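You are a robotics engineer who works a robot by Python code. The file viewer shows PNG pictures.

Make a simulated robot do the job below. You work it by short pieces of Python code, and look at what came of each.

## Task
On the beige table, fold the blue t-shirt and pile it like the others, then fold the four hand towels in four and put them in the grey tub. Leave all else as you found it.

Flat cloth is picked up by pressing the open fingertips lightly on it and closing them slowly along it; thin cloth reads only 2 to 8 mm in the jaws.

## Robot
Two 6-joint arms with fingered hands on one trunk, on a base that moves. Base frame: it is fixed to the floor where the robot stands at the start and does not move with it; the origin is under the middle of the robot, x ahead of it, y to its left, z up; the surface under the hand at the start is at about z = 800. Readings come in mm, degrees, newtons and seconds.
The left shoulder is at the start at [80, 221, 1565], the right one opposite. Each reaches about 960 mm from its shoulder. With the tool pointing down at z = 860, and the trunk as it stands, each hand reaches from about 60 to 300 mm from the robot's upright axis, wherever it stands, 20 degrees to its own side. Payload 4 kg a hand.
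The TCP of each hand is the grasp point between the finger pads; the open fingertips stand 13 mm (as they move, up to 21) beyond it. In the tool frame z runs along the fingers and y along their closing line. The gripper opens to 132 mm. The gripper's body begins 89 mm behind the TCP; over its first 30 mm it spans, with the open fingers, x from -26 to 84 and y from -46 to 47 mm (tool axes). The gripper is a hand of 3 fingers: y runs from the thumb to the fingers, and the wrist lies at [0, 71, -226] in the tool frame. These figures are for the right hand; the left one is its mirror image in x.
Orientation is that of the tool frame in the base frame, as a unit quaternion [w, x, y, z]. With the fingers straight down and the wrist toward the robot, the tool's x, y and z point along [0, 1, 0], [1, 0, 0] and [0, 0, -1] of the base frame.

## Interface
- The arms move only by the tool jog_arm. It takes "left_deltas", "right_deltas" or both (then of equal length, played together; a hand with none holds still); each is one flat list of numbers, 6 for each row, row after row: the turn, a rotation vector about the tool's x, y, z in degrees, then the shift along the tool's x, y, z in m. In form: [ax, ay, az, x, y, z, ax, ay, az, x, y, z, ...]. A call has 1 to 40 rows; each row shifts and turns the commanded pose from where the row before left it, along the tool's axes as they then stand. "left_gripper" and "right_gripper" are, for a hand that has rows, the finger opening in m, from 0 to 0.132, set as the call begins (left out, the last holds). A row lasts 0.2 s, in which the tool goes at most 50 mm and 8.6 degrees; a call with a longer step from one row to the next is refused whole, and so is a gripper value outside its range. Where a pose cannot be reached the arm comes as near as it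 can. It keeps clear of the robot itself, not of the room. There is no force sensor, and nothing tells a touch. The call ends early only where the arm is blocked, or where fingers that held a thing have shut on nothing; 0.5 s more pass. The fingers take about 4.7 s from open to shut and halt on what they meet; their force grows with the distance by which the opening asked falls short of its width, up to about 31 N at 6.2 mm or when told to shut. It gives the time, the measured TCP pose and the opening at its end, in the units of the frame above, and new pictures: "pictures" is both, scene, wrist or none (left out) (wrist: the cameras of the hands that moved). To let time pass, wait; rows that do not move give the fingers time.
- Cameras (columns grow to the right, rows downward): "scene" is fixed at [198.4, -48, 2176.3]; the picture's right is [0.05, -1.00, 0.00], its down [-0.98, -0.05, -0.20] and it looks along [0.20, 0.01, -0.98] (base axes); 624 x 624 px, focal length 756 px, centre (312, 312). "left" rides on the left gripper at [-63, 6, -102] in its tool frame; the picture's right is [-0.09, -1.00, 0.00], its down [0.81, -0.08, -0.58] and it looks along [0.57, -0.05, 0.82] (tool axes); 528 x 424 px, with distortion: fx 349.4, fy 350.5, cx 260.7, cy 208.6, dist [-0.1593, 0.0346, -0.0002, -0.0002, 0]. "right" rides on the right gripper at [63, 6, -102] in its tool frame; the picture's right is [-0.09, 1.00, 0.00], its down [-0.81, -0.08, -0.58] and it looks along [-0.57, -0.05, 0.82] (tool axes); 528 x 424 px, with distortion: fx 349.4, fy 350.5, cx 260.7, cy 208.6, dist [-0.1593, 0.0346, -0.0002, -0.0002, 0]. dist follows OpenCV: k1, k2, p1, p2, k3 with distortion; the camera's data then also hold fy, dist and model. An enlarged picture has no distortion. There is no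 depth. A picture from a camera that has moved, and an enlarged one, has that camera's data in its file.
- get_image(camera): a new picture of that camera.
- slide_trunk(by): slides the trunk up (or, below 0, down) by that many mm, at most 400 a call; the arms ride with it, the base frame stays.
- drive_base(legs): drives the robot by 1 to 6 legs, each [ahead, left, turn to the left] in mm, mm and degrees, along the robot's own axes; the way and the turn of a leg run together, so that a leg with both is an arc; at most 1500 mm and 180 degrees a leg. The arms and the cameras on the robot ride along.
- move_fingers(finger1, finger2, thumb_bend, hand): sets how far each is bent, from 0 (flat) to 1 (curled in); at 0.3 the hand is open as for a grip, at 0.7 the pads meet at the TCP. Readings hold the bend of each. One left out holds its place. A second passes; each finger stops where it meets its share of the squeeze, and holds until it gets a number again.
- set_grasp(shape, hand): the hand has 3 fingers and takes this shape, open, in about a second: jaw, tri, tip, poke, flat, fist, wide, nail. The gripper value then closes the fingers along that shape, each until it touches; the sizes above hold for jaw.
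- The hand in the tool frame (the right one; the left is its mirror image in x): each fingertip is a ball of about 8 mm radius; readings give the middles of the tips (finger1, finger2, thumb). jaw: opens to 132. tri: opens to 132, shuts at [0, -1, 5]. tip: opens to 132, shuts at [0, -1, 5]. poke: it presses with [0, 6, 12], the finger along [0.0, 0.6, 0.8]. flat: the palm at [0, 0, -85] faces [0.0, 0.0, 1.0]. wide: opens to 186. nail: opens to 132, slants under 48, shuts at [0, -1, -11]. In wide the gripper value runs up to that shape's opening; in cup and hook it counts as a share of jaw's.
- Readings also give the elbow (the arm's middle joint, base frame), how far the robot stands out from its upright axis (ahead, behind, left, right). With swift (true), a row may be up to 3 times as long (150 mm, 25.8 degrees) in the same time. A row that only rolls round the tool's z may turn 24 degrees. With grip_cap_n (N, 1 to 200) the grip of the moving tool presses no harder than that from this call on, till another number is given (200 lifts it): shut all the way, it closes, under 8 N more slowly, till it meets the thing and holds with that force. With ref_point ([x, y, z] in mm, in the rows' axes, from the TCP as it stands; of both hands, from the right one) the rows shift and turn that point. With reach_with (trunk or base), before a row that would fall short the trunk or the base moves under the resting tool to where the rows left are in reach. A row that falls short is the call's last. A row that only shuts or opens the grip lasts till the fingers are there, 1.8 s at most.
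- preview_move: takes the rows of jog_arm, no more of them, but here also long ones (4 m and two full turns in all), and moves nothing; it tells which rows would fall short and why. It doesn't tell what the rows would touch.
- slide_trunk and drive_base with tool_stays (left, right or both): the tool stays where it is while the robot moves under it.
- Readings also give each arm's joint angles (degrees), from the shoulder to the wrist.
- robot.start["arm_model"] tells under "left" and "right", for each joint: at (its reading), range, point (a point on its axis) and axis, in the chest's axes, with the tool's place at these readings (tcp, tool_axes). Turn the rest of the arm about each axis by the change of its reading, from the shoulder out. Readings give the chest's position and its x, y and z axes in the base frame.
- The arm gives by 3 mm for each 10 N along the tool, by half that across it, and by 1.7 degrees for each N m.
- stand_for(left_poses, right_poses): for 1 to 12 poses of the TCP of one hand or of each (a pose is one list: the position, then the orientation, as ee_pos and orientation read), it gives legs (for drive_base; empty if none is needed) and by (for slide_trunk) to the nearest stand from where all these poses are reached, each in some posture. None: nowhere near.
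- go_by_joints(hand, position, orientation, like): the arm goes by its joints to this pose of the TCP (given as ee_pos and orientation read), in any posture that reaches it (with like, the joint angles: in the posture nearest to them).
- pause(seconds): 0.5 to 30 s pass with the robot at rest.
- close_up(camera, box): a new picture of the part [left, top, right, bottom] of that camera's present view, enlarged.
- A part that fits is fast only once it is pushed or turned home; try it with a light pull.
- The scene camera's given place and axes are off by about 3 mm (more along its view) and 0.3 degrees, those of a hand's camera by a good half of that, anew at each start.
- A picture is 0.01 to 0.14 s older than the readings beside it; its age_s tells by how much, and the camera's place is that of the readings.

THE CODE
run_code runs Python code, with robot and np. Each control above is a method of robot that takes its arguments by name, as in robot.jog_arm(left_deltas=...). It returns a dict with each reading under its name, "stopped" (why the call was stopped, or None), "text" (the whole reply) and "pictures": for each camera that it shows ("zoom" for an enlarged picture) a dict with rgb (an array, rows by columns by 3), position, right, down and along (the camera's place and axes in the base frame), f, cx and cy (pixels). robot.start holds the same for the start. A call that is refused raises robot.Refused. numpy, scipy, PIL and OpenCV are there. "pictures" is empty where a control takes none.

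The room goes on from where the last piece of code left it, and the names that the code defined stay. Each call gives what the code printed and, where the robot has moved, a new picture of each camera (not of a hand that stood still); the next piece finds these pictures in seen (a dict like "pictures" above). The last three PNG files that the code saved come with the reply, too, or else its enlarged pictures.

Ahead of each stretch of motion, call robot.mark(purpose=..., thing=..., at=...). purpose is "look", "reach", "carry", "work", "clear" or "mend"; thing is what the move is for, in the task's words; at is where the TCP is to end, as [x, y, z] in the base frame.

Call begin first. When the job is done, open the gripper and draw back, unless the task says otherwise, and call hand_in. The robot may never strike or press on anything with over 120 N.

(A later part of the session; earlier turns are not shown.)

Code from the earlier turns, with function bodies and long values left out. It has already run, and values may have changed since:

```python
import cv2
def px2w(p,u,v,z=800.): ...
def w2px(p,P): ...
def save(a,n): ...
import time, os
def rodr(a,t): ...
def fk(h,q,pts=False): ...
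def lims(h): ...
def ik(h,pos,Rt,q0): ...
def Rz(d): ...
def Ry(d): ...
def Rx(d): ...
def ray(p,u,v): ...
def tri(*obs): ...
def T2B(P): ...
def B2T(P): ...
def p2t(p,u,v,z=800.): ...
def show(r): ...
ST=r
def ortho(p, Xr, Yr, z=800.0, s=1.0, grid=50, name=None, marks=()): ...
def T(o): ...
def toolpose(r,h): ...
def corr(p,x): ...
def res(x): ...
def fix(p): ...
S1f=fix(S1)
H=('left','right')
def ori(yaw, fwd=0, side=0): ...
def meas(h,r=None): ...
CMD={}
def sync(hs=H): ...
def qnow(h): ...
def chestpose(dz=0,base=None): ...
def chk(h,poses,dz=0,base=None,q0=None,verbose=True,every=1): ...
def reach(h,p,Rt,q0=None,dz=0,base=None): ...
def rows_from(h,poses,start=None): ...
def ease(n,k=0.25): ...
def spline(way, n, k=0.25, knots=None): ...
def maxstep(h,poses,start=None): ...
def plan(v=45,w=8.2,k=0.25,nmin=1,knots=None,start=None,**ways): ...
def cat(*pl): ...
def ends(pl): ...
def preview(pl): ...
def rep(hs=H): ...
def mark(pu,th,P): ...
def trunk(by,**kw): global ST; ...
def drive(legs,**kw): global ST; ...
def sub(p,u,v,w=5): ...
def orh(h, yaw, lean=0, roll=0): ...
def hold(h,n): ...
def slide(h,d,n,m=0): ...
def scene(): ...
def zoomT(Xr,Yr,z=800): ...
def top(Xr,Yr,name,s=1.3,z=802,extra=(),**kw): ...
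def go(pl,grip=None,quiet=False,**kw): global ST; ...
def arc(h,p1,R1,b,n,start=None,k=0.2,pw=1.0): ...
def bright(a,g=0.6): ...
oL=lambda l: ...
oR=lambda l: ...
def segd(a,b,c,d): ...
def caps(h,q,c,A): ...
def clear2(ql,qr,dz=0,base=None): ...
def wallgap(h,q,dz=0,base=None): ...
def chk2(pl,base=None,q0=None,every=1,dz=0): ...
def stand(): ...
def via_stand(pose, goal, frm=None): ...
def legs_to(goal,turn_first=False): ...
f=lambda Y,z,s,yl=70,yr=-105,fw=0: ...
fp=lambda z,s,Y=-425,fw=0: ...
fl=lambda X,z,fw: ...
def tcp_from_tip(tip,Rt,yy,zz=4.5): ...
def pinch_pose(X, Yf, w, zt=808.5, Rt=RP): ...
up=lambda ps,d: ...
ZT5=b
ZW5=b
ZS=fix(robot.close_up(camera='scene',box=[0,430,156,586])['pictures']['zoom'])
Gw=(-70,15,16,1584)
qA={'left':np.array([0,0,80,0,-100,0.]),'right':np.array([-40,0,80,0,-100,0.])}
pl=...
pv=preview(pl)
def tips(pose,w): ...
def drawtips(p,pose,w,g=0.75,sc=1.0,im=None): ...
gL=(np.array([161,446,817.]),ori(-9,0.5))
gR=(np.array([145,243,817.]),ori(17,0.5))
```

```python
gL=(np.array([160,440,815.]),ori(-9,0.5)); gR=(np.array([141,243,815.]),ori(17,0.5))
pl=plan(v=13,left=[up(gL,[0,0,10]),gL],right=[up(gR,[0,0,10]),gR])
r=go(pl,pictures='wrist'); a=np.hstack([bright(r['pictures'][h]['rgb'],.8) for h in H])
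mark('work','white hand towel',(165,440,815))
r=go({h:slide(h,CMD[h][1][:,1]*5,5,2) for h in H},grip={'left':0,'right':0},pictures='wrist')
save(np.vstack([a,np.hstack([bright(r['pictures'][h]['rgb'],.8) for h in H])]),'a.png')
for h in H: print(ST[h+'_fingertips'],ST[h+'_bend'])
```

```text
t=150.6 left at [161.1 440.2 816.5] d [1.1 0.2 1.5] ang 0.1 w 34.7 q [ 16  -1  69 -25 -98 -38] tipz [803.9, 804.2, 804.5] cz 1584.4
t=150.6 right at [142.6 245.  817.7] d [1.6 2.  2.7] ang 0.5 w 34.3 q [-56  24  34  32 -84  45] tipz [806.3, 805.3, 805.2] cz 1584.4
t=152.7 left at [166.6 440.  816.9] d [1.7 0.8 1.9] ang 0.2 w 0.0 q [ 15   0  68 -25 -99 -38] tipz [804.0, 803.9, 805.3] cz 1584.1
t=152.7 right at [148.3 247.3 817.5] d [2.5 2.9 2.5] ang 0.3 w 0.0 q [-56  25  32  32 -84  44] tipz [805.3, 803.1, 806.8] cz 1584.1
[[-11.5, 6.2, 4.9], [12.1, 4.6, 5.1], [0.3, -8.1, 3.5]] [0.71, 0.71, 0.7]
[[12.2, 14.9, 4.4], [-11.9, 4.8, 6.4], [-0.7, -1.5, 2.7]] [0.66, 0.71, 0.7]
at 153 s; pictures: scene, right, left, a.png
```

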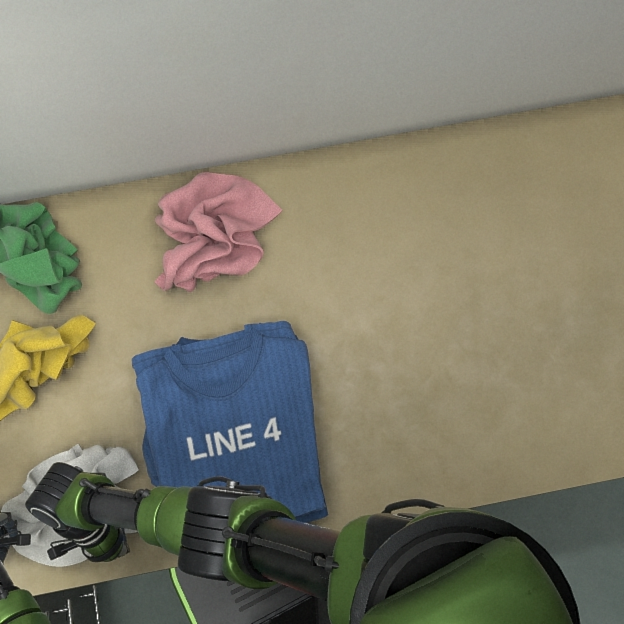

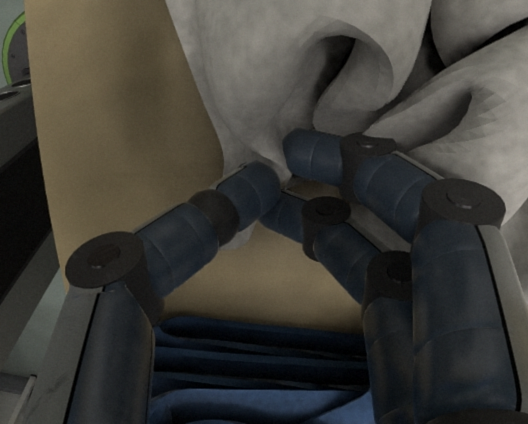

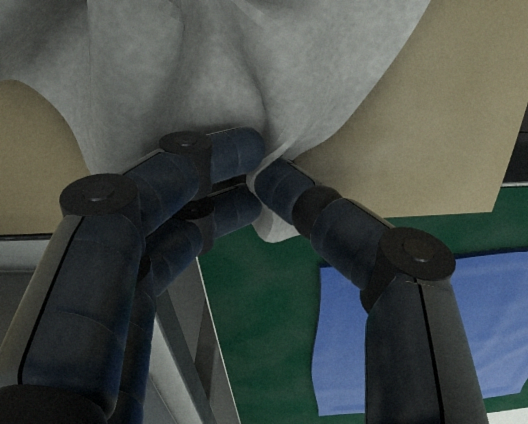

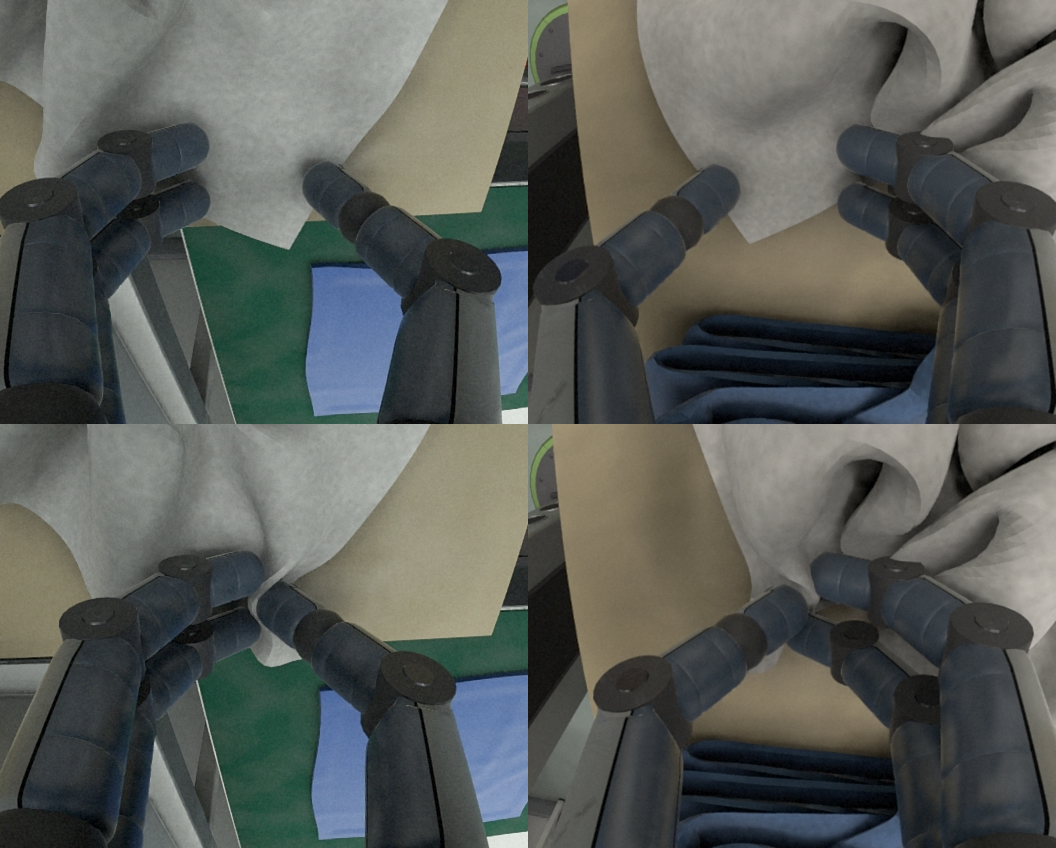

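```python
mark('carry','white hand towel',(200,440,1080))
pl=plan(v=25,left=[((170,445,920),ori(-3,18))],right=[((160,238,920),ori(17,18))])
r=go(pl,pictures='wrist')
for h in H: print(ST[h+'_fingertips'],ST[h+'_bend'])
```

```text
t=154.5 left at [170.9 444.9 920.1] d [ 0.9 -0.1  0.1] ang 0.2 w 0.0 q [  24  -13  100  -16 -103  -45] tipz [908.5, 908.9, 907.4] cz 1584.1
t=154.5 right at [161.2 237.7 919.5] d [ 1.2 -0.3 -0.5] ang 0.4 w 0.0 q [ -62   10   75   18 -100   64] tipz [911.7, 908.6, 910.7] cz 1584.1
[[-11.6, 4.9, 5.2], [12.1, 4.6, 5.1], [0.1, -6.5, 2.8]] [0.71, 0.71, 0.71]
[[11.7, 14.1, 2.9], [-12.0, -1.0, 3.9], [0.0, -0.3, 0.8]] [0.67, 0.74, 0.72]
at 155 s; pictures: scene, right, left
```

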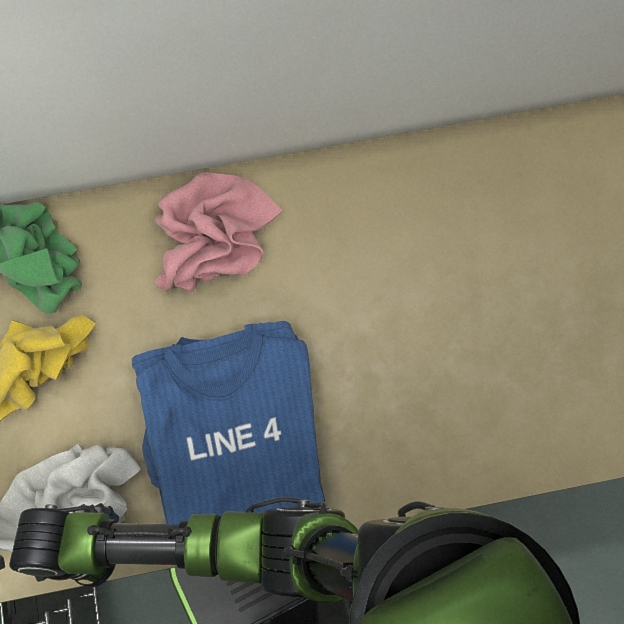

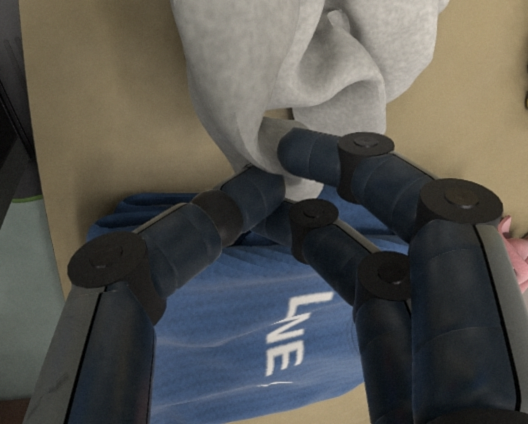

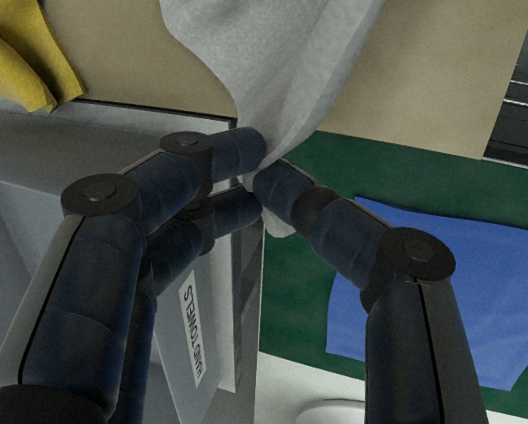

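```python
pl=plan(v=30,left=[((200,460,1075),ori(5,47))],right=[((205,232,1075),ori(17,50))])
pv=preview(pl)
if 'every row is in reach' in pv['text']:
    r=go(pl)
    if r['stopped'] is None:
        drive(legs_to((-330,10,16)),tool_stays='both'); print(ST['left_bend'],ST['right_bend'])
        pl=plan(v=35,left=[((215,455,1230),ori(10,60)),((235,440,1350),ori(16,72))],right=[((225,222,1230),ori(17,66)),((262,205,1350),ori(16,80))])
        pv=preview(pl); chk2(pl,every=3)
```

```text
7 rows: every row is in reach
left fingertips at the last pose, as now bent (base frame): [[98.0, 485.0, 1076.0], [91.0, 508.0, 1074.0], [85.0, 493.0, 1068.0]]
right fingertips at the last pose, as now bent (base frame): [[151.0, 291.0, 1080.0], [153.0, 263.0, 1074.0], [147.0, 274.0, 1074.0]]
t=157.0 left at [ 201.4  460.3 1074.8] d [ 1.4  0.3 -0.2] ang 0.3 w 0.0 q [  41  -18  126    8 -106  -51] tipz [1067.6, 1065.8, 1060.2] cz 1584.1
t=157.0 right at [ 206.7  233.1 1072.5] d [ 1.7  1.1 -2.5] ang 0.2 w 0.0 q [ -73    7   98  -12 -115   72] tipz [1070.0, 1063.9, 1063.8] cz 1584.1
t 157.6 stopped None
left [ 201.3  460.5 1074.7] w 0.0 q [40.7, -18.4, 0.0, 125.6, 7.8, -106.0, -51.2]
right [ 206.7  233.2 1072.4] w 0.0 q [-72.7, 7.2, 0.0, 98.0, -12.5, -115.3, 72.4]
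base [-68.   21.4] 29.7 chest z 1584.1
[0.71, 0.71, 0.72] [0.67, 0.74, 0.72]
10 rows: left hand would fall short: row 4, 5, 6, 7, 8, 9 (row 4: joint 5 at its end (1 is at the shoulder); short by 23.0 mm and 2.0 degrees; no clear posture reaches the last pose from here; it does with the base -300.0 mm ahead and 0.0 to the left; with reach_with the robot looks for a place from which the rows are in reach)
right hand would fall short: row 1, 2, 3, 4, 5, 6, 7, 8, 9 (row 1: joint 5 at its end (1 is at the shoulder); short by 14.0 mm and 1.0 degrees; no clear posture reaches the last pose from here; it does with the base -200.0 mm ahead and 0.0 to the left; it does with the tool turned by [8.0, -13.0, 26.0] degrees about the base axes; with reach_with the robot looks for a place from which the rows are in reach)
left fingertips at the last pose, as now bent (base frame): [[135.0, 473.0, 1356.0], [127.0, 495.0, 1349.0], [127.0, 480.0, 1343.0]]
right fingertips at the last pose, 
0 [202, 460, 1089] e0 [41, -18, 127, 9, -108, -51] wall553 | [207, 233, 1088] e9 [-73, 7, 99, -14, -115, 72] wall547 gap -2
1 [204, 460, 1117] e0 [42, -17, 130, 12, -111, -50] wall551 | [209, 231, 1116] e23 [-74, 6, 101, -18, -115, 71] wall542 gap -4
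2 [206, 459, 1149] e0 [44, -16, 134, 15, -115, -48] wall549 | [212, 229, 1149] e38 [-75, 6, 105, -23, -115, 70] wall534 gap -3
3 [210, 458, 1181] e11 [45, -17, 138, 19, -115, -46] wall544 | [217, 226, 1182] e52 [-75, 5, 108, -28, -115, 68] wall525 gap 3
4 [213, 456, 1213] e21 [45, -17, 141, 23, -115, -43] wall539 | [222, 223, 1214] e63 [-75, 4, 111, -33, -115, 65] wall515 gap 7
5 [217, 454, 1245] e30 [46, -17, 144, 27, -115, -40] wall533 | [228, 220, 1246] e72 [-75, 4, 114, -39, -115, 61] wall504 gap 5
6 [222, 451, 1277] e38 [46, -17, 146, 31, -115, -36] wall525 | [236, 216, 1278] e76 [-75, 4, 116, -44, -115, 57] wall492 gap 6
7 [227, 446, 1309] e46 [46, -15, 147, 36, -115, -32] wall515 | [247, 212, 1310] e78 [-75, 5, 119, -50, -115, 53] wall479 gap 6
8 [232, 442, 1336] e52 [46, -13, 147, 41, -115, -28] wall504 | [257, 207, 1336] e76 [-74, 6, 121, -54, -115, 48] wall469 gap 9
9 [235, 440, 1350] e55 [46, -12, 147, 44, -115, -26] wall499 | [262, 205, 1350] e75 [-73, 6, 122, -57, -115, 46] wall463 gap 11
at 158 s; pictures: scene, right, left
```

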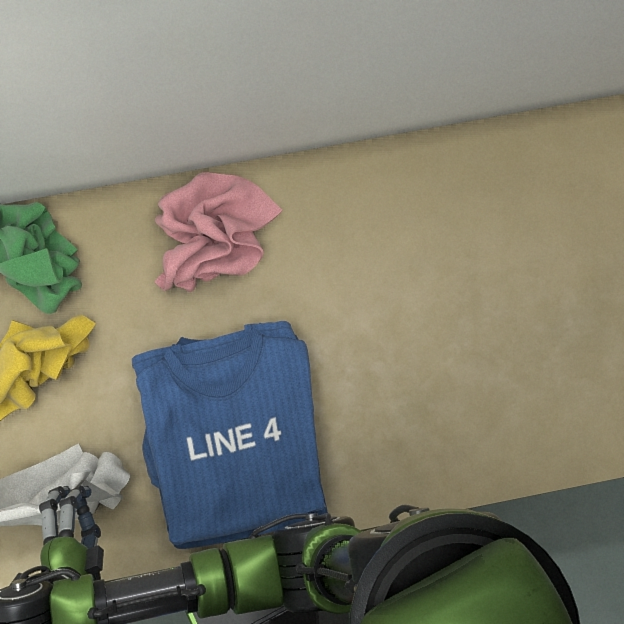

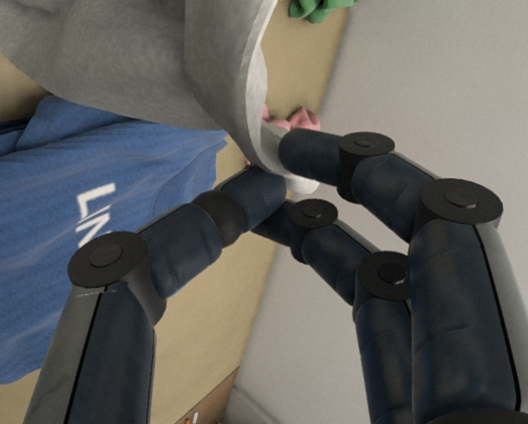

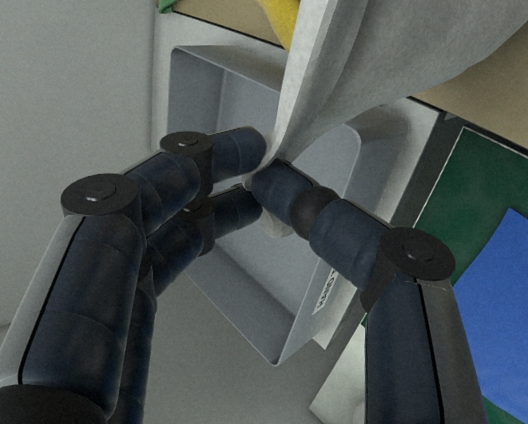

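```python
print(ST['text'][-400:])
L6=seen['left']
for z in (895,905): print(z,[p2t(L6,u,v,z).round() for u,v in ((172,46),(360,131),(277,366))])
print(T(tri((L6,358,131),(ZT5,312/1.7,395/1.7))))
print('inner floor corner',p2t(L6,223,70,803).round())
for yaw,l in ((17,50),(30,55),(35,60),(25,65)):
    for b in (tuple(stand()),(-200,15,16,1584),(-330,10,16,1584)):
        q,e=reach('right',(206,233,1072),ori(yaw)@Rx(0)@np.eye(3) if False else Rz(yaw-17)@ori(17,l),qnow('right'),base=b); print(yaw,l,np.round(b),q.round(),round(e))
```

```text
, -1.0, 3.9], [0.0, -0.3, 0.8]]
right_joint angles: [-72.7, 7.2, 0.0, 98.0, -12.5, -115.3, 72.4]
right_elbow: [90.0, -69.0, 1217.0]
trunk travel left (down, up): [-837.0, 3.0]
robot x, y, heading: [-71.1, 4.9, 29.7]
stands out: [410.0, 290.0, 450.0, 310.0]
chest position: [-70.9, 2.1, 1584.1]
chest axes: [[0.8675, 0.4975, -0.0009], [-0.4975, 0.8675, -0.001], [0.0003, 0.0013, 1.0]]
cut short: leg 1
895 [array([558., 497., 895.]), array([262., 493., 895.]), array([256., 847., 895.])]
905 [array([542., 493., 905.]), array([257., 489., 905.]), array([251., 830., 905.])]
(array([256.1, 492.6, 901.3]), [4.4, 4.4])
inner floor corner [558. 533. 803.]
17 50 [ -68.   21.   16. 1584.] [ -73.    7.   98.  -12. -115.   73.] 2
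17 50 [-200   15   16 1584] [ -56.   11.   92.  -15. -110.   56.] 0
17 50 [-330   10   16 1584] [ -42.   21.   79.  -15. -103.   43.] 0
30 55 [ -68.   21.   16. 1584.] [ -76.    2.  102.  -19. -111.   61.] 0
30 55 [-200   15   16 1584] [ -57.    5.   98.  -20. -104.   44.] 0
30 55 [-330   10   16 1584] [-42.  14.  86. -19. -97.  30.] 0
35 60 [ -68.   21.   16. 1584.] [ -78.   -1.  103.  -24. -107.   59.] 0
35 60 [-200   15   16 1584] [-58.   2. 100. -24. -98.  41.] 0
35 60 [-330   10   16 1584] [-42.  11.  89. -22. -90.  27.] 0
25 65 [ -68.   21.   16. 1584.] [ -80.    3.   96.  -27. -108.   71.] 0
25 65 [-200   15   16 1584] [-61.   5.  93. -28. -99.  54.] 0
25 65 [-330   10   16 1584] [-46.  13.  83. -27. -90.  42.] 0
at 158 s; pictures: none, as the robot has not moved
```

```python
drive(legs_to((-205,15,16)))
pl=plan(v=35,knots=[0,1,2],left=[((200,462,1200),ori(14,60)),((290,452,1360),ori(20,74))],right=[((215,232,1200),ori(30,64)),((320,222,1360),Rz(30)@ori(0,76))])
pl=plan(v=35,knots=[0,1,2],left=[((200,462,1200),Rz(14)@ori(0,60)),((290,452,1360),Rz(20)@ori(0,74))],right=[((215,232,1200),Rz(28)@ori(0,64)),((320,222,1360),Rz(28)@ori(0,76))])
pv=preview(pl); chk2(pl,every=3)
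if 'every row is in reach' in pv['text']:
    r=go(pl,pictures='wrist'); print(ST['left_bend'],ST['right_bend'])
```

```text
t 160.2 stopped None
left [  64.8  453.1 1074.3] w 0.0 q [40.7, -18.4, 0.0, 125.6, 7.8, -106.0, -51.2]
right [  70.2  225.8 1072. ] w 0.0 q [-72.7, 7.2, 0.0, 98.0, -12.5, -115.3, 72.4]
base [-206.1   10. ] 29.8 chest z 1584.1
14 rows: every row is in reach
left fingertips at the last pose, as now bent (base frame): [[186.0, 499.0, 1365.0], [173.0, 519.0, 1364.0], [175.0, 507.0, 1354.0]]
right fingertips at the last pose, as now bent (base frame): [[255.0, 303.0, 1374.0], [268.0, 283.0, 1358.0], [258.0, 290.0, 1360.0]]
0 [75, 454, 1081] e0 [39, -17, 125, 8, -106, -48] wall680 | [81, 227, 1079] e0 [-71, 7, 99, -13, -115, 69] wall674 gap 10
3 [139, 460, 1133] e0 [29, -12, 128, 9, -106, -34] wall616 | [148, 231, 1133] e0 [-63, 3, 111, -18, -110, 52] wall607 gap 69
6 [200, 462, 1200] e0 [21, -6, 131, 8, -107, -19] wall555 | [215, 232, 1200] e0 [-52, 2, 121, -16, -103, 34] wall540 gap 90
9 [250, 459, 1275] e0 [15, 2, 134, 6, -109, -10] wall505 | [272, 229, 1275] e0 [-45, 8, 124, -16, -106, 25] wall483 gap 86
12 [286, 453, 1349] e0 [10, 10, 135, 4, -112, -4] wall470 | [314, 223, 1349] e0 [-40, 14, 127, -17, -109, 18] wall441 gap 82
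13 [290, 452, 1360] e0 [9, 11, 135, 3, -113, -3] wall465 | [320, 222, 1360] e0 [-39, 16, 127, -17, -109, 17] wall435 gap 81
t=164.9 left at [ 288.4  451.2 1360.7] d [-1.6 -0.8  0.7] ang 0.3 w 0.0 q [   9   11  137    4 -113   -3] tipz [1356.0, 1355.4, 1346.1] cz 1584.1
t=164.9 right at [ 318.   220.9 1360.3] d [-2.  -1.1  0.3] ang 0.3 w 0.0 q [ -40   15  129  -17 -110   18] tipz [1365.7, 1351.0, 1352.5] cz 1584.1
[0.71, 0.71, 0.72] [0.66, 0.74, 0.73]
at 165 s; pictures: scene, right, left
```

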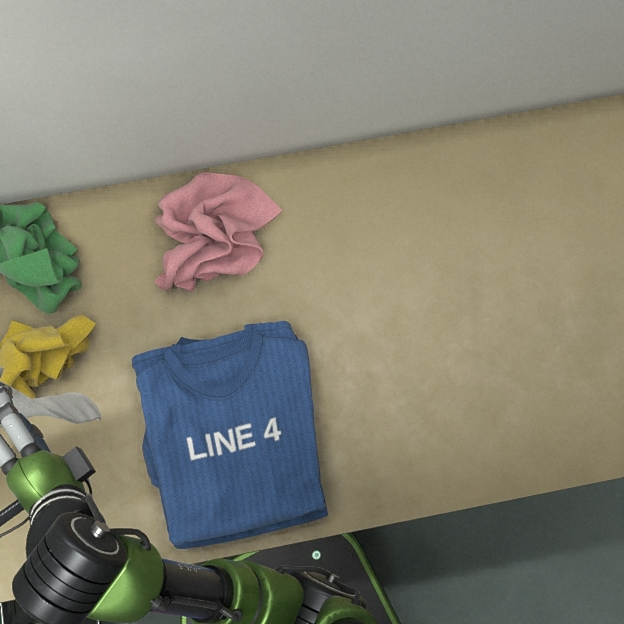

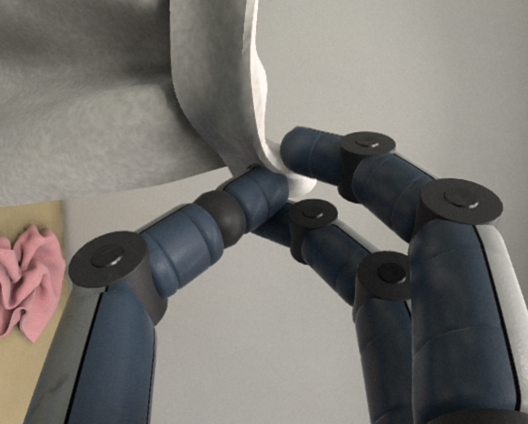

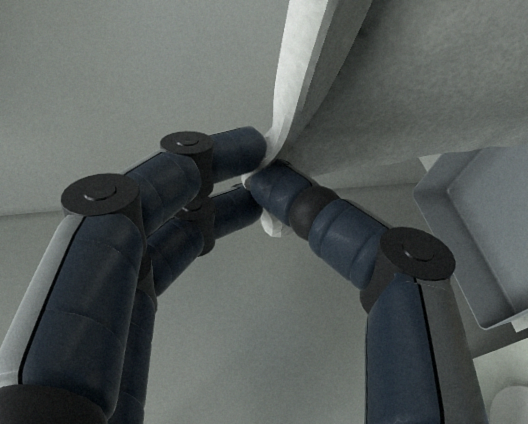

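```python
zz=fix(robot.close_up(camera='scene',box=[0,340,150,490])['pictures']['zoom']); save(cv2.resize(zz['rgb'],None,fx=1.4,fy=1.4),'a.png')
b=robot.close_up(camera='right',box=[150,60,390,253])['pictures']['zoom']; save(cv2.resize(b['rgb'],None,fx=1.6,fy=1.6),'b.png')
for z in (850,900,950,1000,1050): print(z,p2t(S1f,101,420,z).round(),p2t(S1f,30,415,z).round())
print(ST['right_fingertips'])
```

```text
850 [333. 243. 850.] [365. 363. 850.]
900 [327. 230. 900.] [358. 345. 900.]
950 [322. 217. 950.] [351. 328. 950.]
1000 [ 316.  205. 1000.] [ 344.  311. 1000.]
1050 [ 311.  192. 1050.] [ 338.  294. 1050.]
[[12.1, 14.8, 4.1], [-11.7, -0.5, 3.2], [-0.3, 0.5, 1.0]]
at 167 s; pictures: a.png, b.png
```

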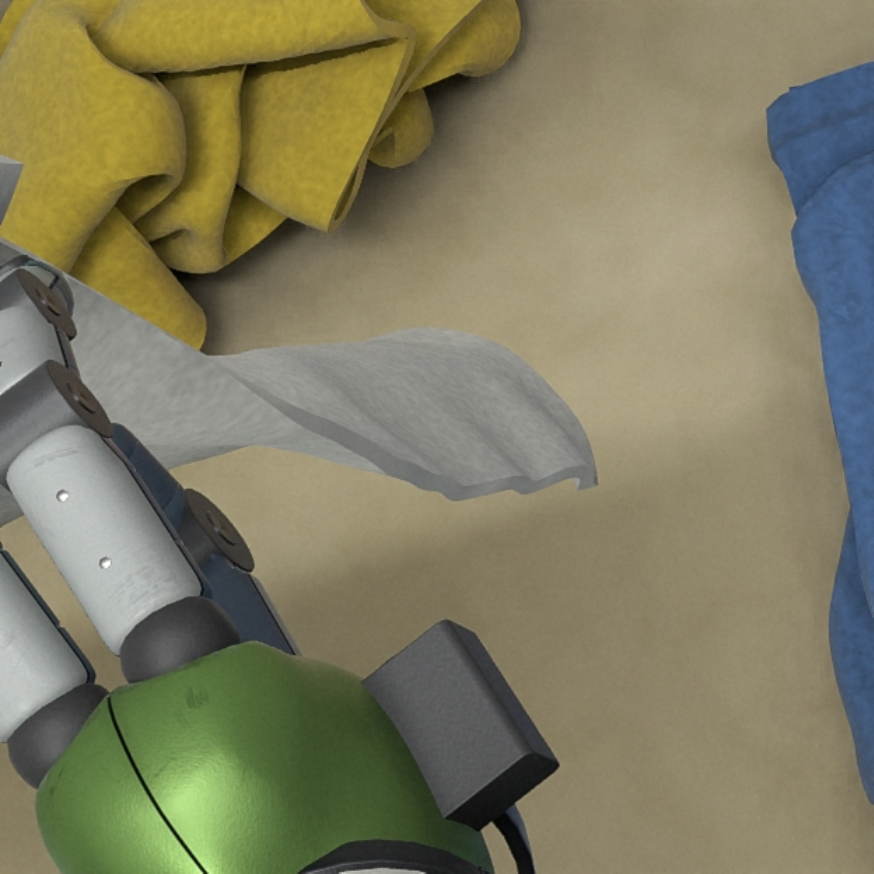

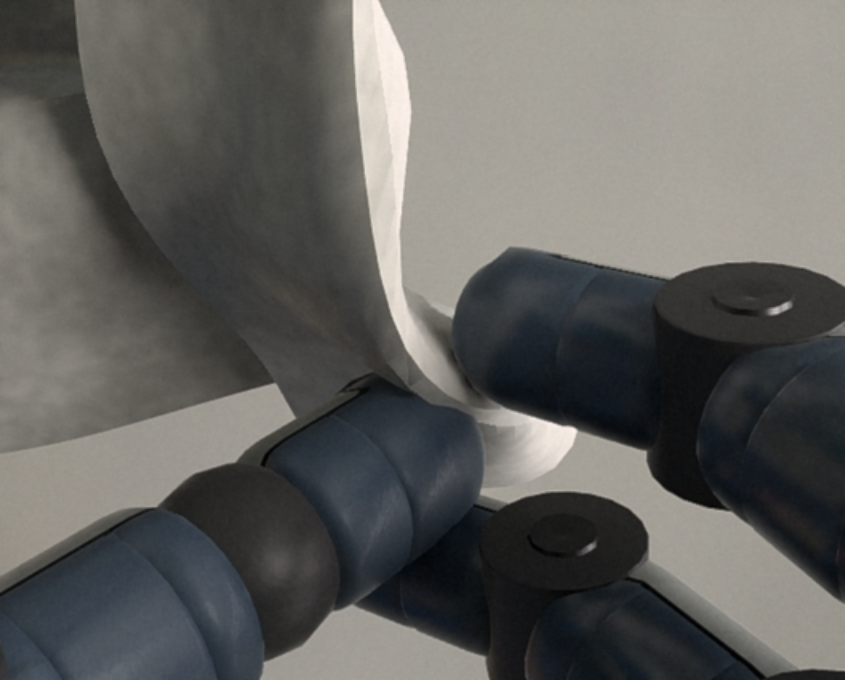

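```python
Gk=(-250,-400,0,stand()[3])
eL=via_stand(((350,-400+120,1400),ori(0,82)),Gk); eR=via_stand(((350,-400-120,1400),ori(0,82)),Gk); print(eL[0],eR[0])
pl=plan(v=35,left=[eL],right=[eR]); pv=preview(pl); chk2(pl,every=10)
mark('carry','white hand towel',(350,-280,1400))
if 'every row is in reach' in pv['text']:
    r=go(pl); time.sleep(1.0); V1=fix(robot.close_up(camera='scene',box=[0,230,312,542])['pictures']['zoom']); save(V1['rgb'],'a.png'); P1={h:meas(h) for h in H}
    drive(legs_to(Gk))
```

```text
[ 336.34867532  293.06914875 1400.        ] [ 403.50763869   62.6571837  1400.        ]
7 rows: every row is in reach
left fingertips at the last pose, as now bent (base frame): [[268.0, 355.0, 1405.0], [255.0, 375.0, 1404.0], [259.0, 363.0, 1395.0]]
right fingertips at the last pose, as now bent (base frame): [[375.0, 167.0, 1415.0], [385.0, 145.0, 1399.0], [377.0, 154.0, 1401.0]]
0 [294, 438, 1364] e0 [7, 11, 136, 2, -113, -2] wall461 | [327, 208, 1364] e0 [-38, 15, 129, -17, -109, 17] wall428 gap 79
6 [336, 293, 1400] e0 [-18, 13, 137, -13, -108, 10] wall419 | [404, 63, 1400] e0 [-18, 12, 137, -13, -108, 10] wall352 gap 64
t=169.3 left at [ 335.7  290.5 1401.4] d [-0.6 -2.5  1.4] ang 0.3 w 0.0 q [ -19   12  138  -13 -109   10] tipz [1397.6, 1396.8, 1387.0] cz 1584.1
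t=169.3 right at [ 401.8   60.6 1400.4] d [-1.7 -2.1  0.4] ang 0.2 w 0.0 q [ -18   12  138  -13 -109   10] tipz [1406.5, 1391.4, 1392.8] cz 1584.1
t 174.0 stopped None
left [ 347.8 -284.7 1401.2] w 0.0 q [-18.7, 12.1, 0.0, 137.9, -13.1, -108.8, 9.8]
right [ 346.6 -524.6 1400.5] w 0.0 q [-18.4, 12.1, 0.0, 138.1, -13.1, -109.2, 9.7]
base [-249.7 -402.2] 13.3 chest z 1584.1
at 174 s; pictures: scene, right, left, a.png
```

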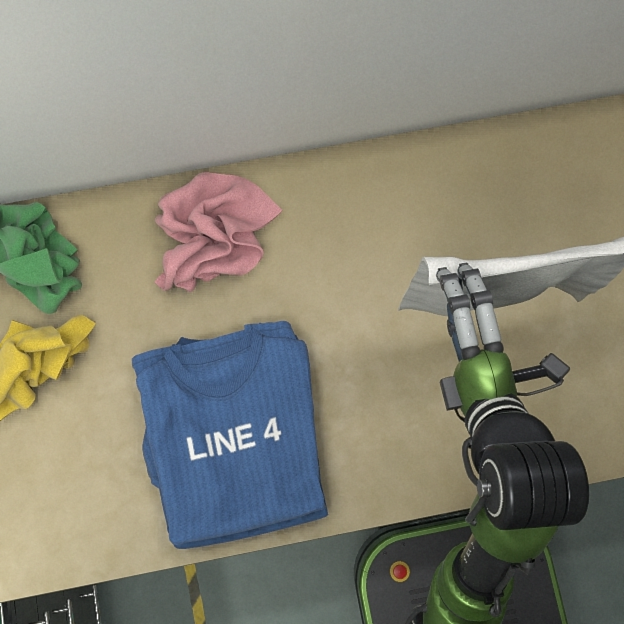

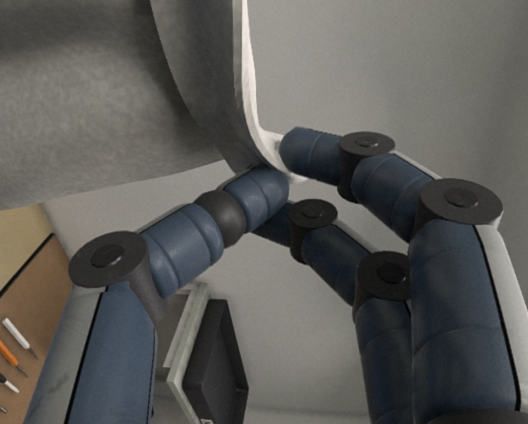

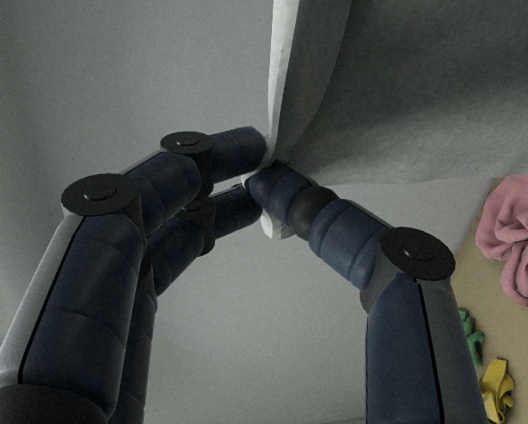

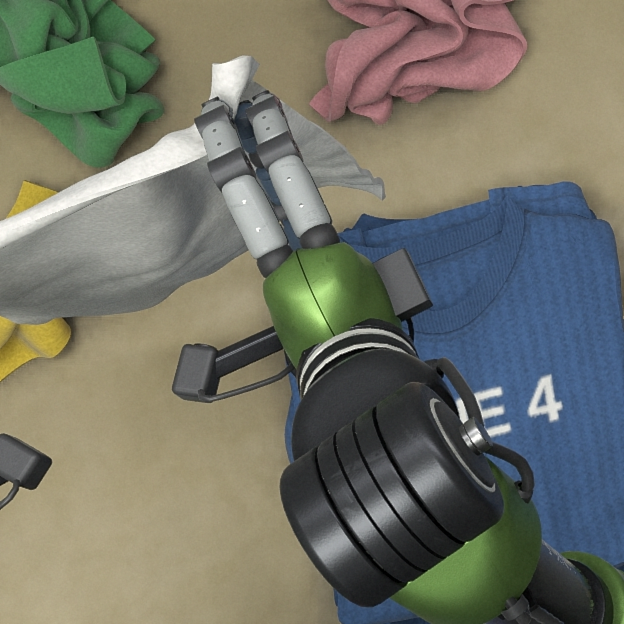

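```python
V2=fix(robot.close_up(camera='scene',box=[384,190,624,430])['pictures']['zoom']); save(cv2.resize(V2['rgb'],None,fx=1.5,fy=1.5),'a.png')
def moved_cam(p,before,after):
    # camera p as it would stand if it had moved rigidly with the hands from `before` to `after`
    a0=(before['left'][0]+before['right'][0])/2; a1=(after['left'][0]+after['right'][0])/2
    d0=before['left'][0]-before['right'][0]; d1=after['left'][0]-after['right'][0]
    M=Rz(np.degrees(np.arctan2(d1[1],d1[0])-np.arctan2(d0[1],d0[0]))); q=dict(p)
    for k in ('right','down','along'): q[k]=M@np.array(p[k])
    q['position']=T2B(M@(B2T(p['position'])-a0)+a1); return q
P2={h:meas(h) for h in H}
print(T(tri((moved_cam(V1,P1,P2),384,198),(S1f,578,302))))
for z in (900,950,1000): print(z,p2t(S1f,578,302,z).round(),p2t(S1f,400,308,z).round())
```

```text
(array([ 355.2, -549.7, 1046.3]), [3.8, 3.8])
900 [ 373. -607.  900.] [ 421. -302.  900.]
950 [ 366. -587.  950.] [ 411. -294.  950.]
1000 [ 358. -567. 1000.] [ 402. -286. 1000.]
at 176 s; pictures: a.png
```

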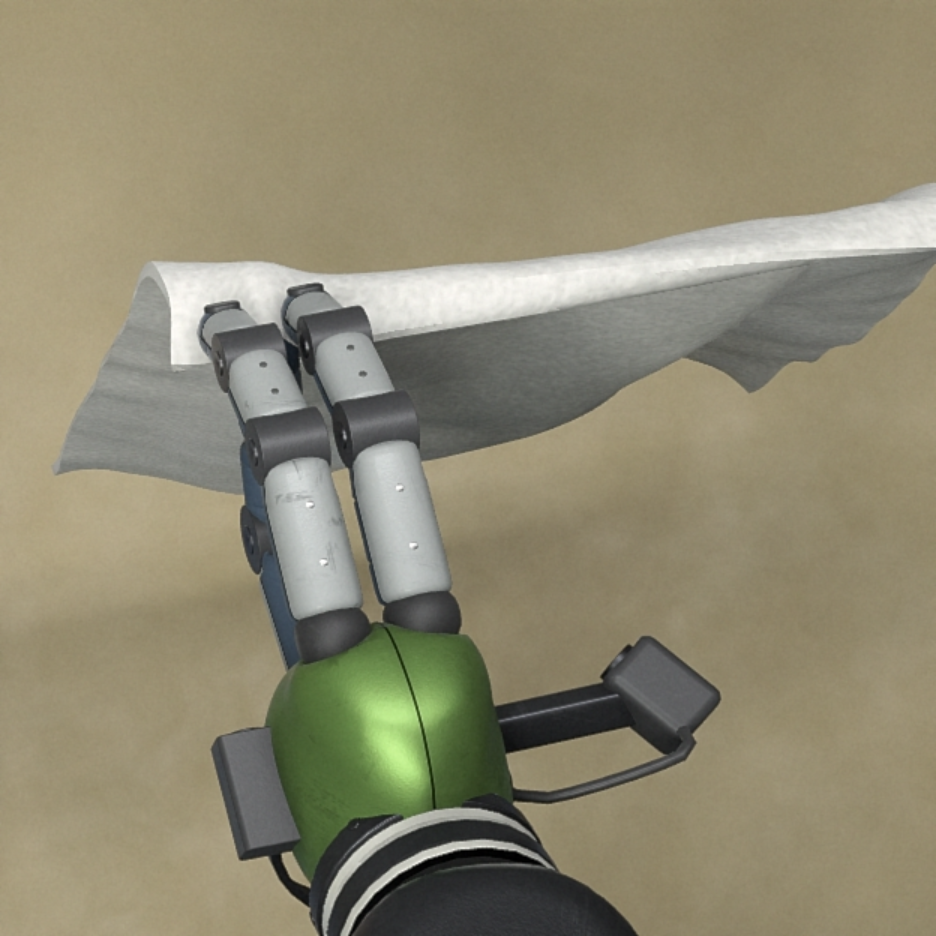

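```python
YL,YR=-287,-521
W=[(215,1280,68),(160,1185,58),(205,1125,54),(310,1050,50),(440,1000,45)]
pl=plan(v=42,left=[((x,YL,z),ori(0,l)) for x,z,l in W],right=[((x,YR,z),ori(0,l)) for x,z,l in W])
pv=preview(pl); chk2(pl,every=6)
mark('work','white hand towel',(440,YL,1000))
if 'every row is in reach' in pv['text']:
    r=go(pl,pictures='wrist'); print(ST['left_bend'],ST['right_bend'])
    top((100,600),(-700,-150),'a.png',s=1.7,z=804)
```

```text
19 rows: left hand would fall short: row 6 (row 6: joint 3 at its end (1 is at the shoulder); short by 38.0 mm and 3.0 degrees; another posture of the arm reaches the last pose; with reach_with the robot looks for a place from which the rows are in reach)
right hand would fall short: row 5 (row 5: joint 3 at its end (1 is at the shoulder); short by 10.0 mm and 1.0 degrees; another posture of the arm reaches the last pose; with reach_with the robot looks for a place from which the rows are in reach)
left fingertips at the last pose, as now bent (base frame): [[504.0, -184.0, 1000.0], [498.0, -161.0, 999.0], [492.0, -175.0, 994.0]]
right fingertips at the last pose, as now bent (base frame): [[560.0, -386.0, 1008.0], [554.0, -413.0, 998.0], [551.0, -401.0, 1000.0]]
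0 [336, -285, 1393] e0 [-19, 11, 139, -13, -109, 10] wall419 | [335, -524, 1393] e0 [-19, 11, 139, -13, -110, 10] wall420 gap 63
6 [189, -287, 1247] e0 [-29, -16, 147, -12, -109, 23] wall566 | [188, -521, 1246] e0 [-29, -16, 147, -12, -109, 22] wall567 gap 58
12 [274, -287, 1071] e0 [-18, -7, 113, -3, -95, 18] wall481 | [274, -521, 1071] e0 [-18, -7, 113, -4, -96, 17] wall481 gap 58
18 [440, -287, 1000] e0 [-12, 22, 68, -1, -85, 12] wall315 | [440, -521, 1000] e0 [-12, 22, 68, -1, -85, 12] wall315 gap 58
at 176 s; pictures: scene
```

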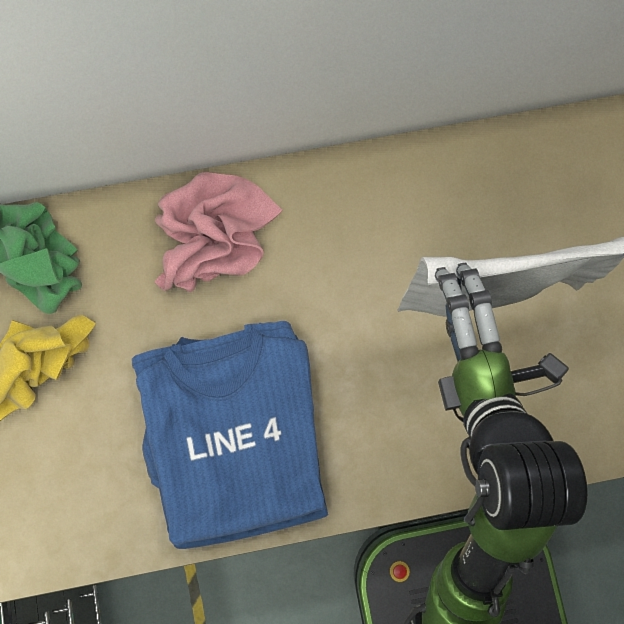

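```python
W=[(270,1285,68),(215,1185,58),(258,1125,54),(355,1050,50),(475,1000,45)]
pl=plan(v=42,left=[((x,YL,z),ori(0,l)) for x,z,l in W],right=[((x,YR,z),ori(0,l)) for x,z,l in W])
pv=preview(pl)
mark('work','white hand towel',(475,YL,1000))
if 'every row is in reach' in pv['text']:
    r=go(pl,pictures='wrist'); print(ST['left_bend'],ST['right_bend'])
    top((100,600),(-700,-150),'a.png',s=1.7,z=804)
```

```text
18 rows: every row is in reach
left fingertips at the last pose, as now bent (base frame): [[538.0, -176.0, 1000.0], [532.0, -153.0, 999.0], [526.0, -167.0, 994.0]]
right fingertips at the last pose, as now bent (base frame): [[594.0, -378.0, 1008.0], [588.0, -404.0, 998.0], [585.0, -393.0, 1000.0]]
t=181.0 left at [ 475.2 -285.9  999.8] d [ 0.2  1.1 -0.2] ang 0.3 w 0.0 q [-11  27  60  -1 -82  12] tipz [991.6, 991.5, 985.8] cz 1584.1
t=181.0 right at [ 475.7 -519.7  999.9] d [ 0.7  1.3 -0.1] ang 0.4 w 0.0 q [-11  27  60  -1 -82  11] tipz [999.5, 989.3, 991.6] cz 1584.1
[0.71, 0.71, 0.73] [0.67, 0.74, 0.72]
at 181 s; pictures: scene, right, left, a.png
```

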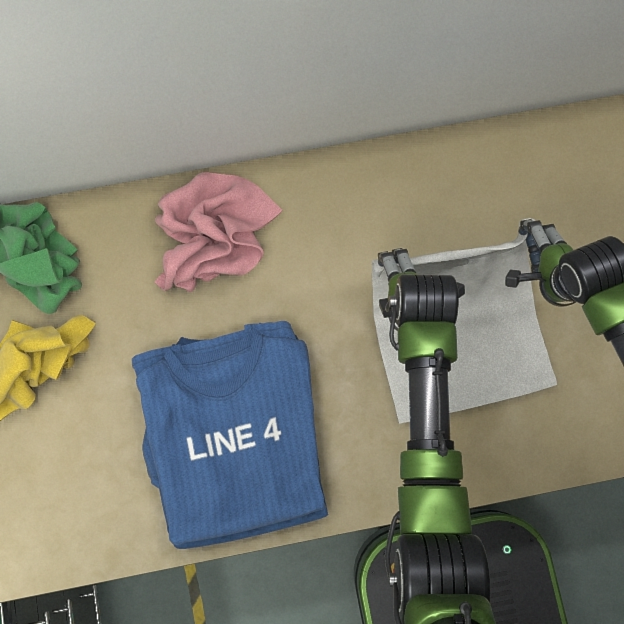

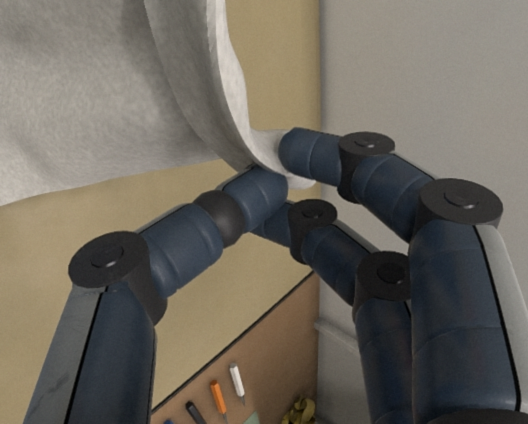

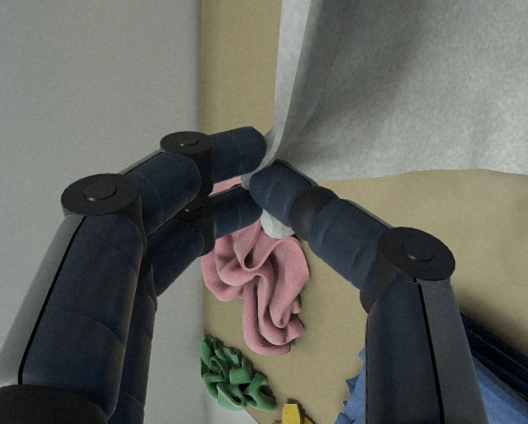

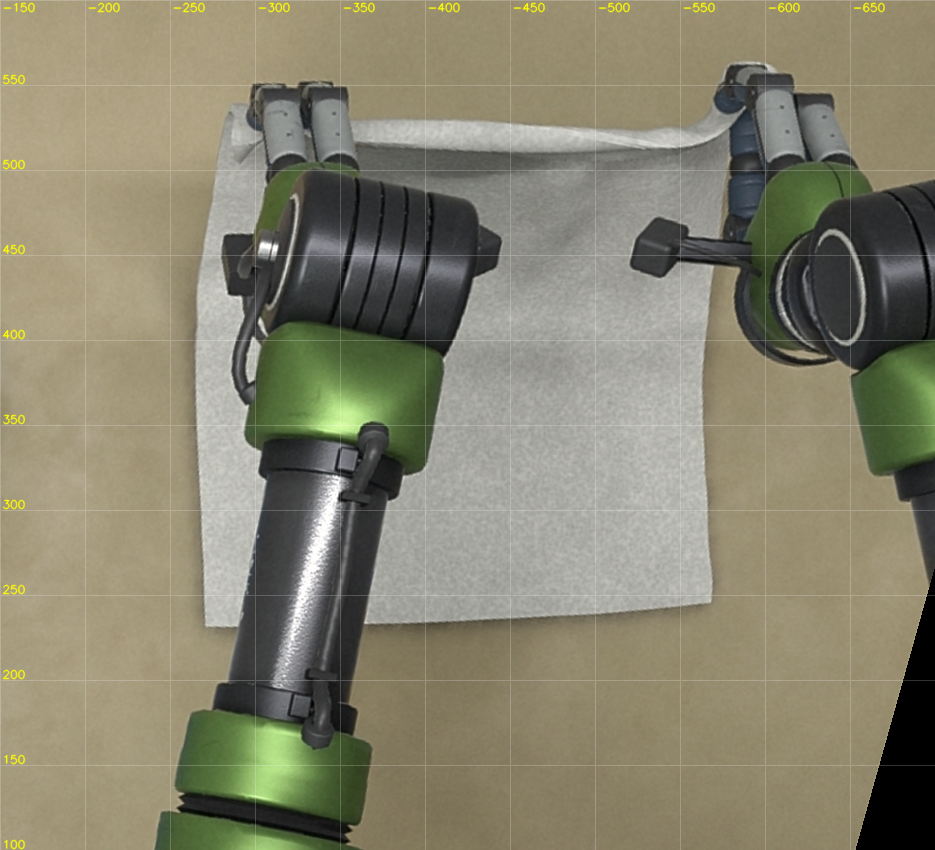

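```python
pl=plan(v=30,left=[((400,-290,968),ori(1,45)),((312,-293,900),ori(2,42)),((242,-294,828),ori(3,38))],right=[((408,-526,968),ori(1,45)),((324,-530,900),ori(2,42)),((256,-532,828),ori(3,38))])
mark('work','white hand towel',(242,-294,828))
r=go(pl,pictures='wrist'); print(ST['left_bend'],ST['right_bend'])
top((130,520),(-650,-200),'a.png',s=2.2,z=808);
```

```text
t=184.5 left at [ 241.5 -292.7  827.6] d [-0.5  1.3 -0.4] ang 0.2 w 0.0 q [-18   0  68   3 -70  20] tipz [818.9, 818.1, 814.0] cz 1584.1
t=184.5 right at [ 256.2 -529.8  828.3] d [0.2 2.2 0.3] ang 0.4 w 0.0 q [-16   2  66  -2 -71  14] tipz [825.7, 817.9, 819.4] cz 1584.1
[0.71, 0.71, 0.73] [0.67, 0.74, 0.72]
at 185 s; pictures: scene, right, left, a.png
```

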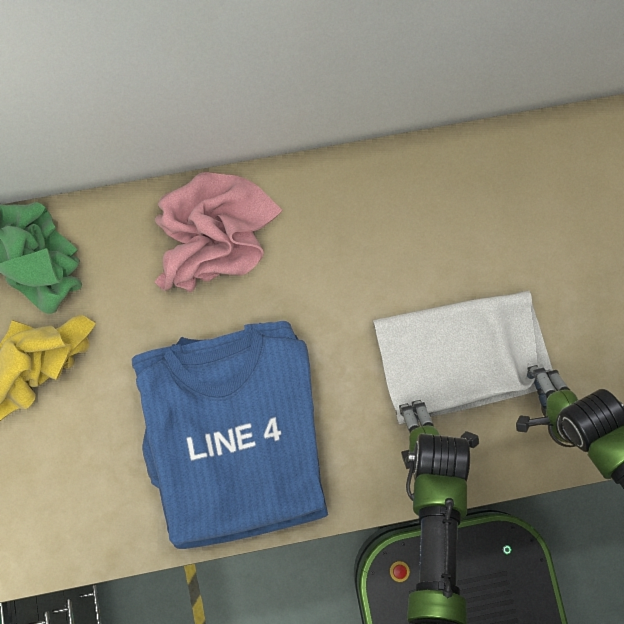

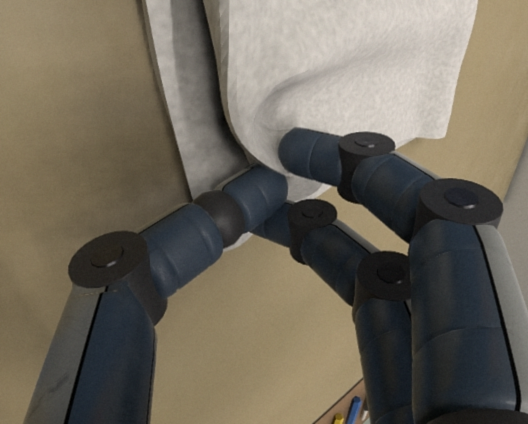

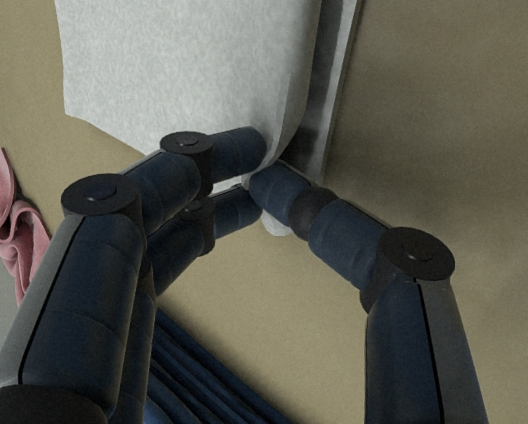

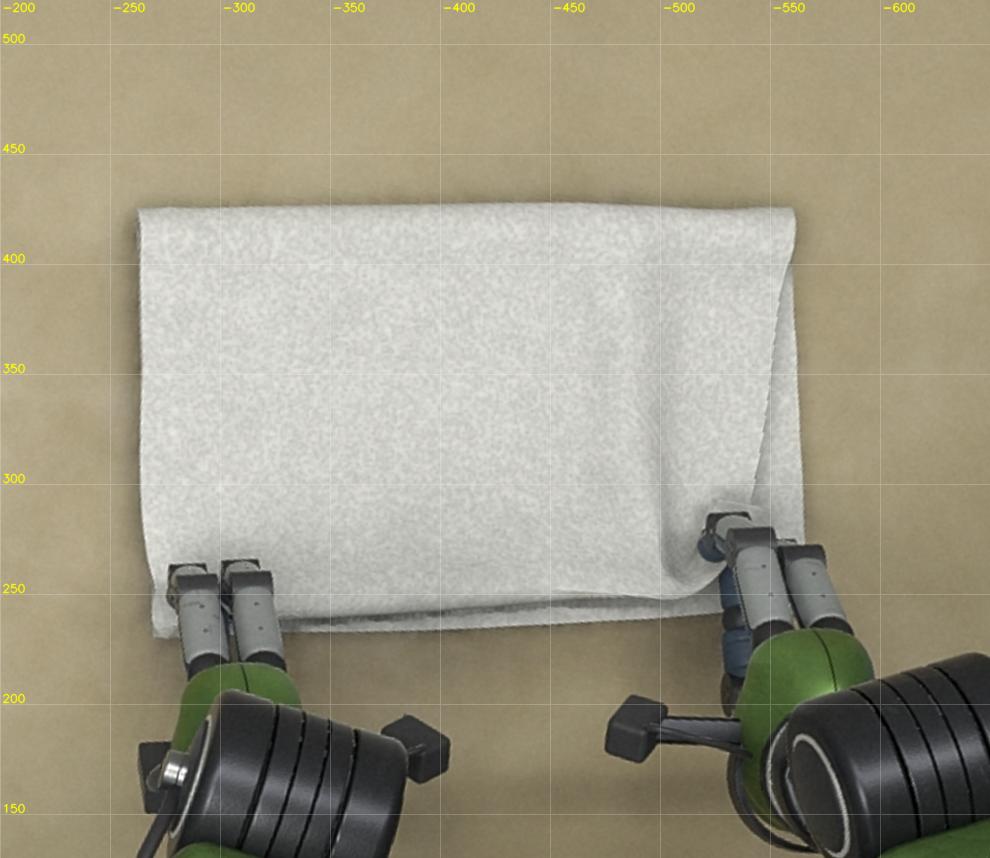

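```python
A=plan(v=7,left=[((237,-294,825),ori(3,38))],right=[((249,-543,823),ori(3,38))])
r=go(A,quiet=True)
mark('clear','white hand towel',(200,-294,850))
B={h:slide(h,[-8,0,7],4) for h in H}
C=plan(v=22,k=0.1,start=ends(B),left=[((200,-294,848),ori(3,36))],right=[((212,-543,848),ori(3,36))])
pl=cat(B,C)
r=go(pl,grip={'left':60,'right':40},pictures='wrist')
top((130,520),(-650,-200),'a.png',s=2.2,z=808);
```

```text
t=187.4 left at [ 199.5 -291.9  847.5] d [-0.5  2.1 -0.5] ang 0.3 w 67.1 q [-20  -6  80   3 -76  21] tipz [857.8, 856.9, 809.5] cz 1584.1
t=187.4 right at [ 212.9 -541.3  848. ] d [0.9 1.7 0. ] ang 0.3 w 39.8 q [-16  -5  79  -1 -78  14] tipz [852.2, 853.1, 818.6] cz 1584.1
at 188 s; pictures: scene, right, left, a.png
```

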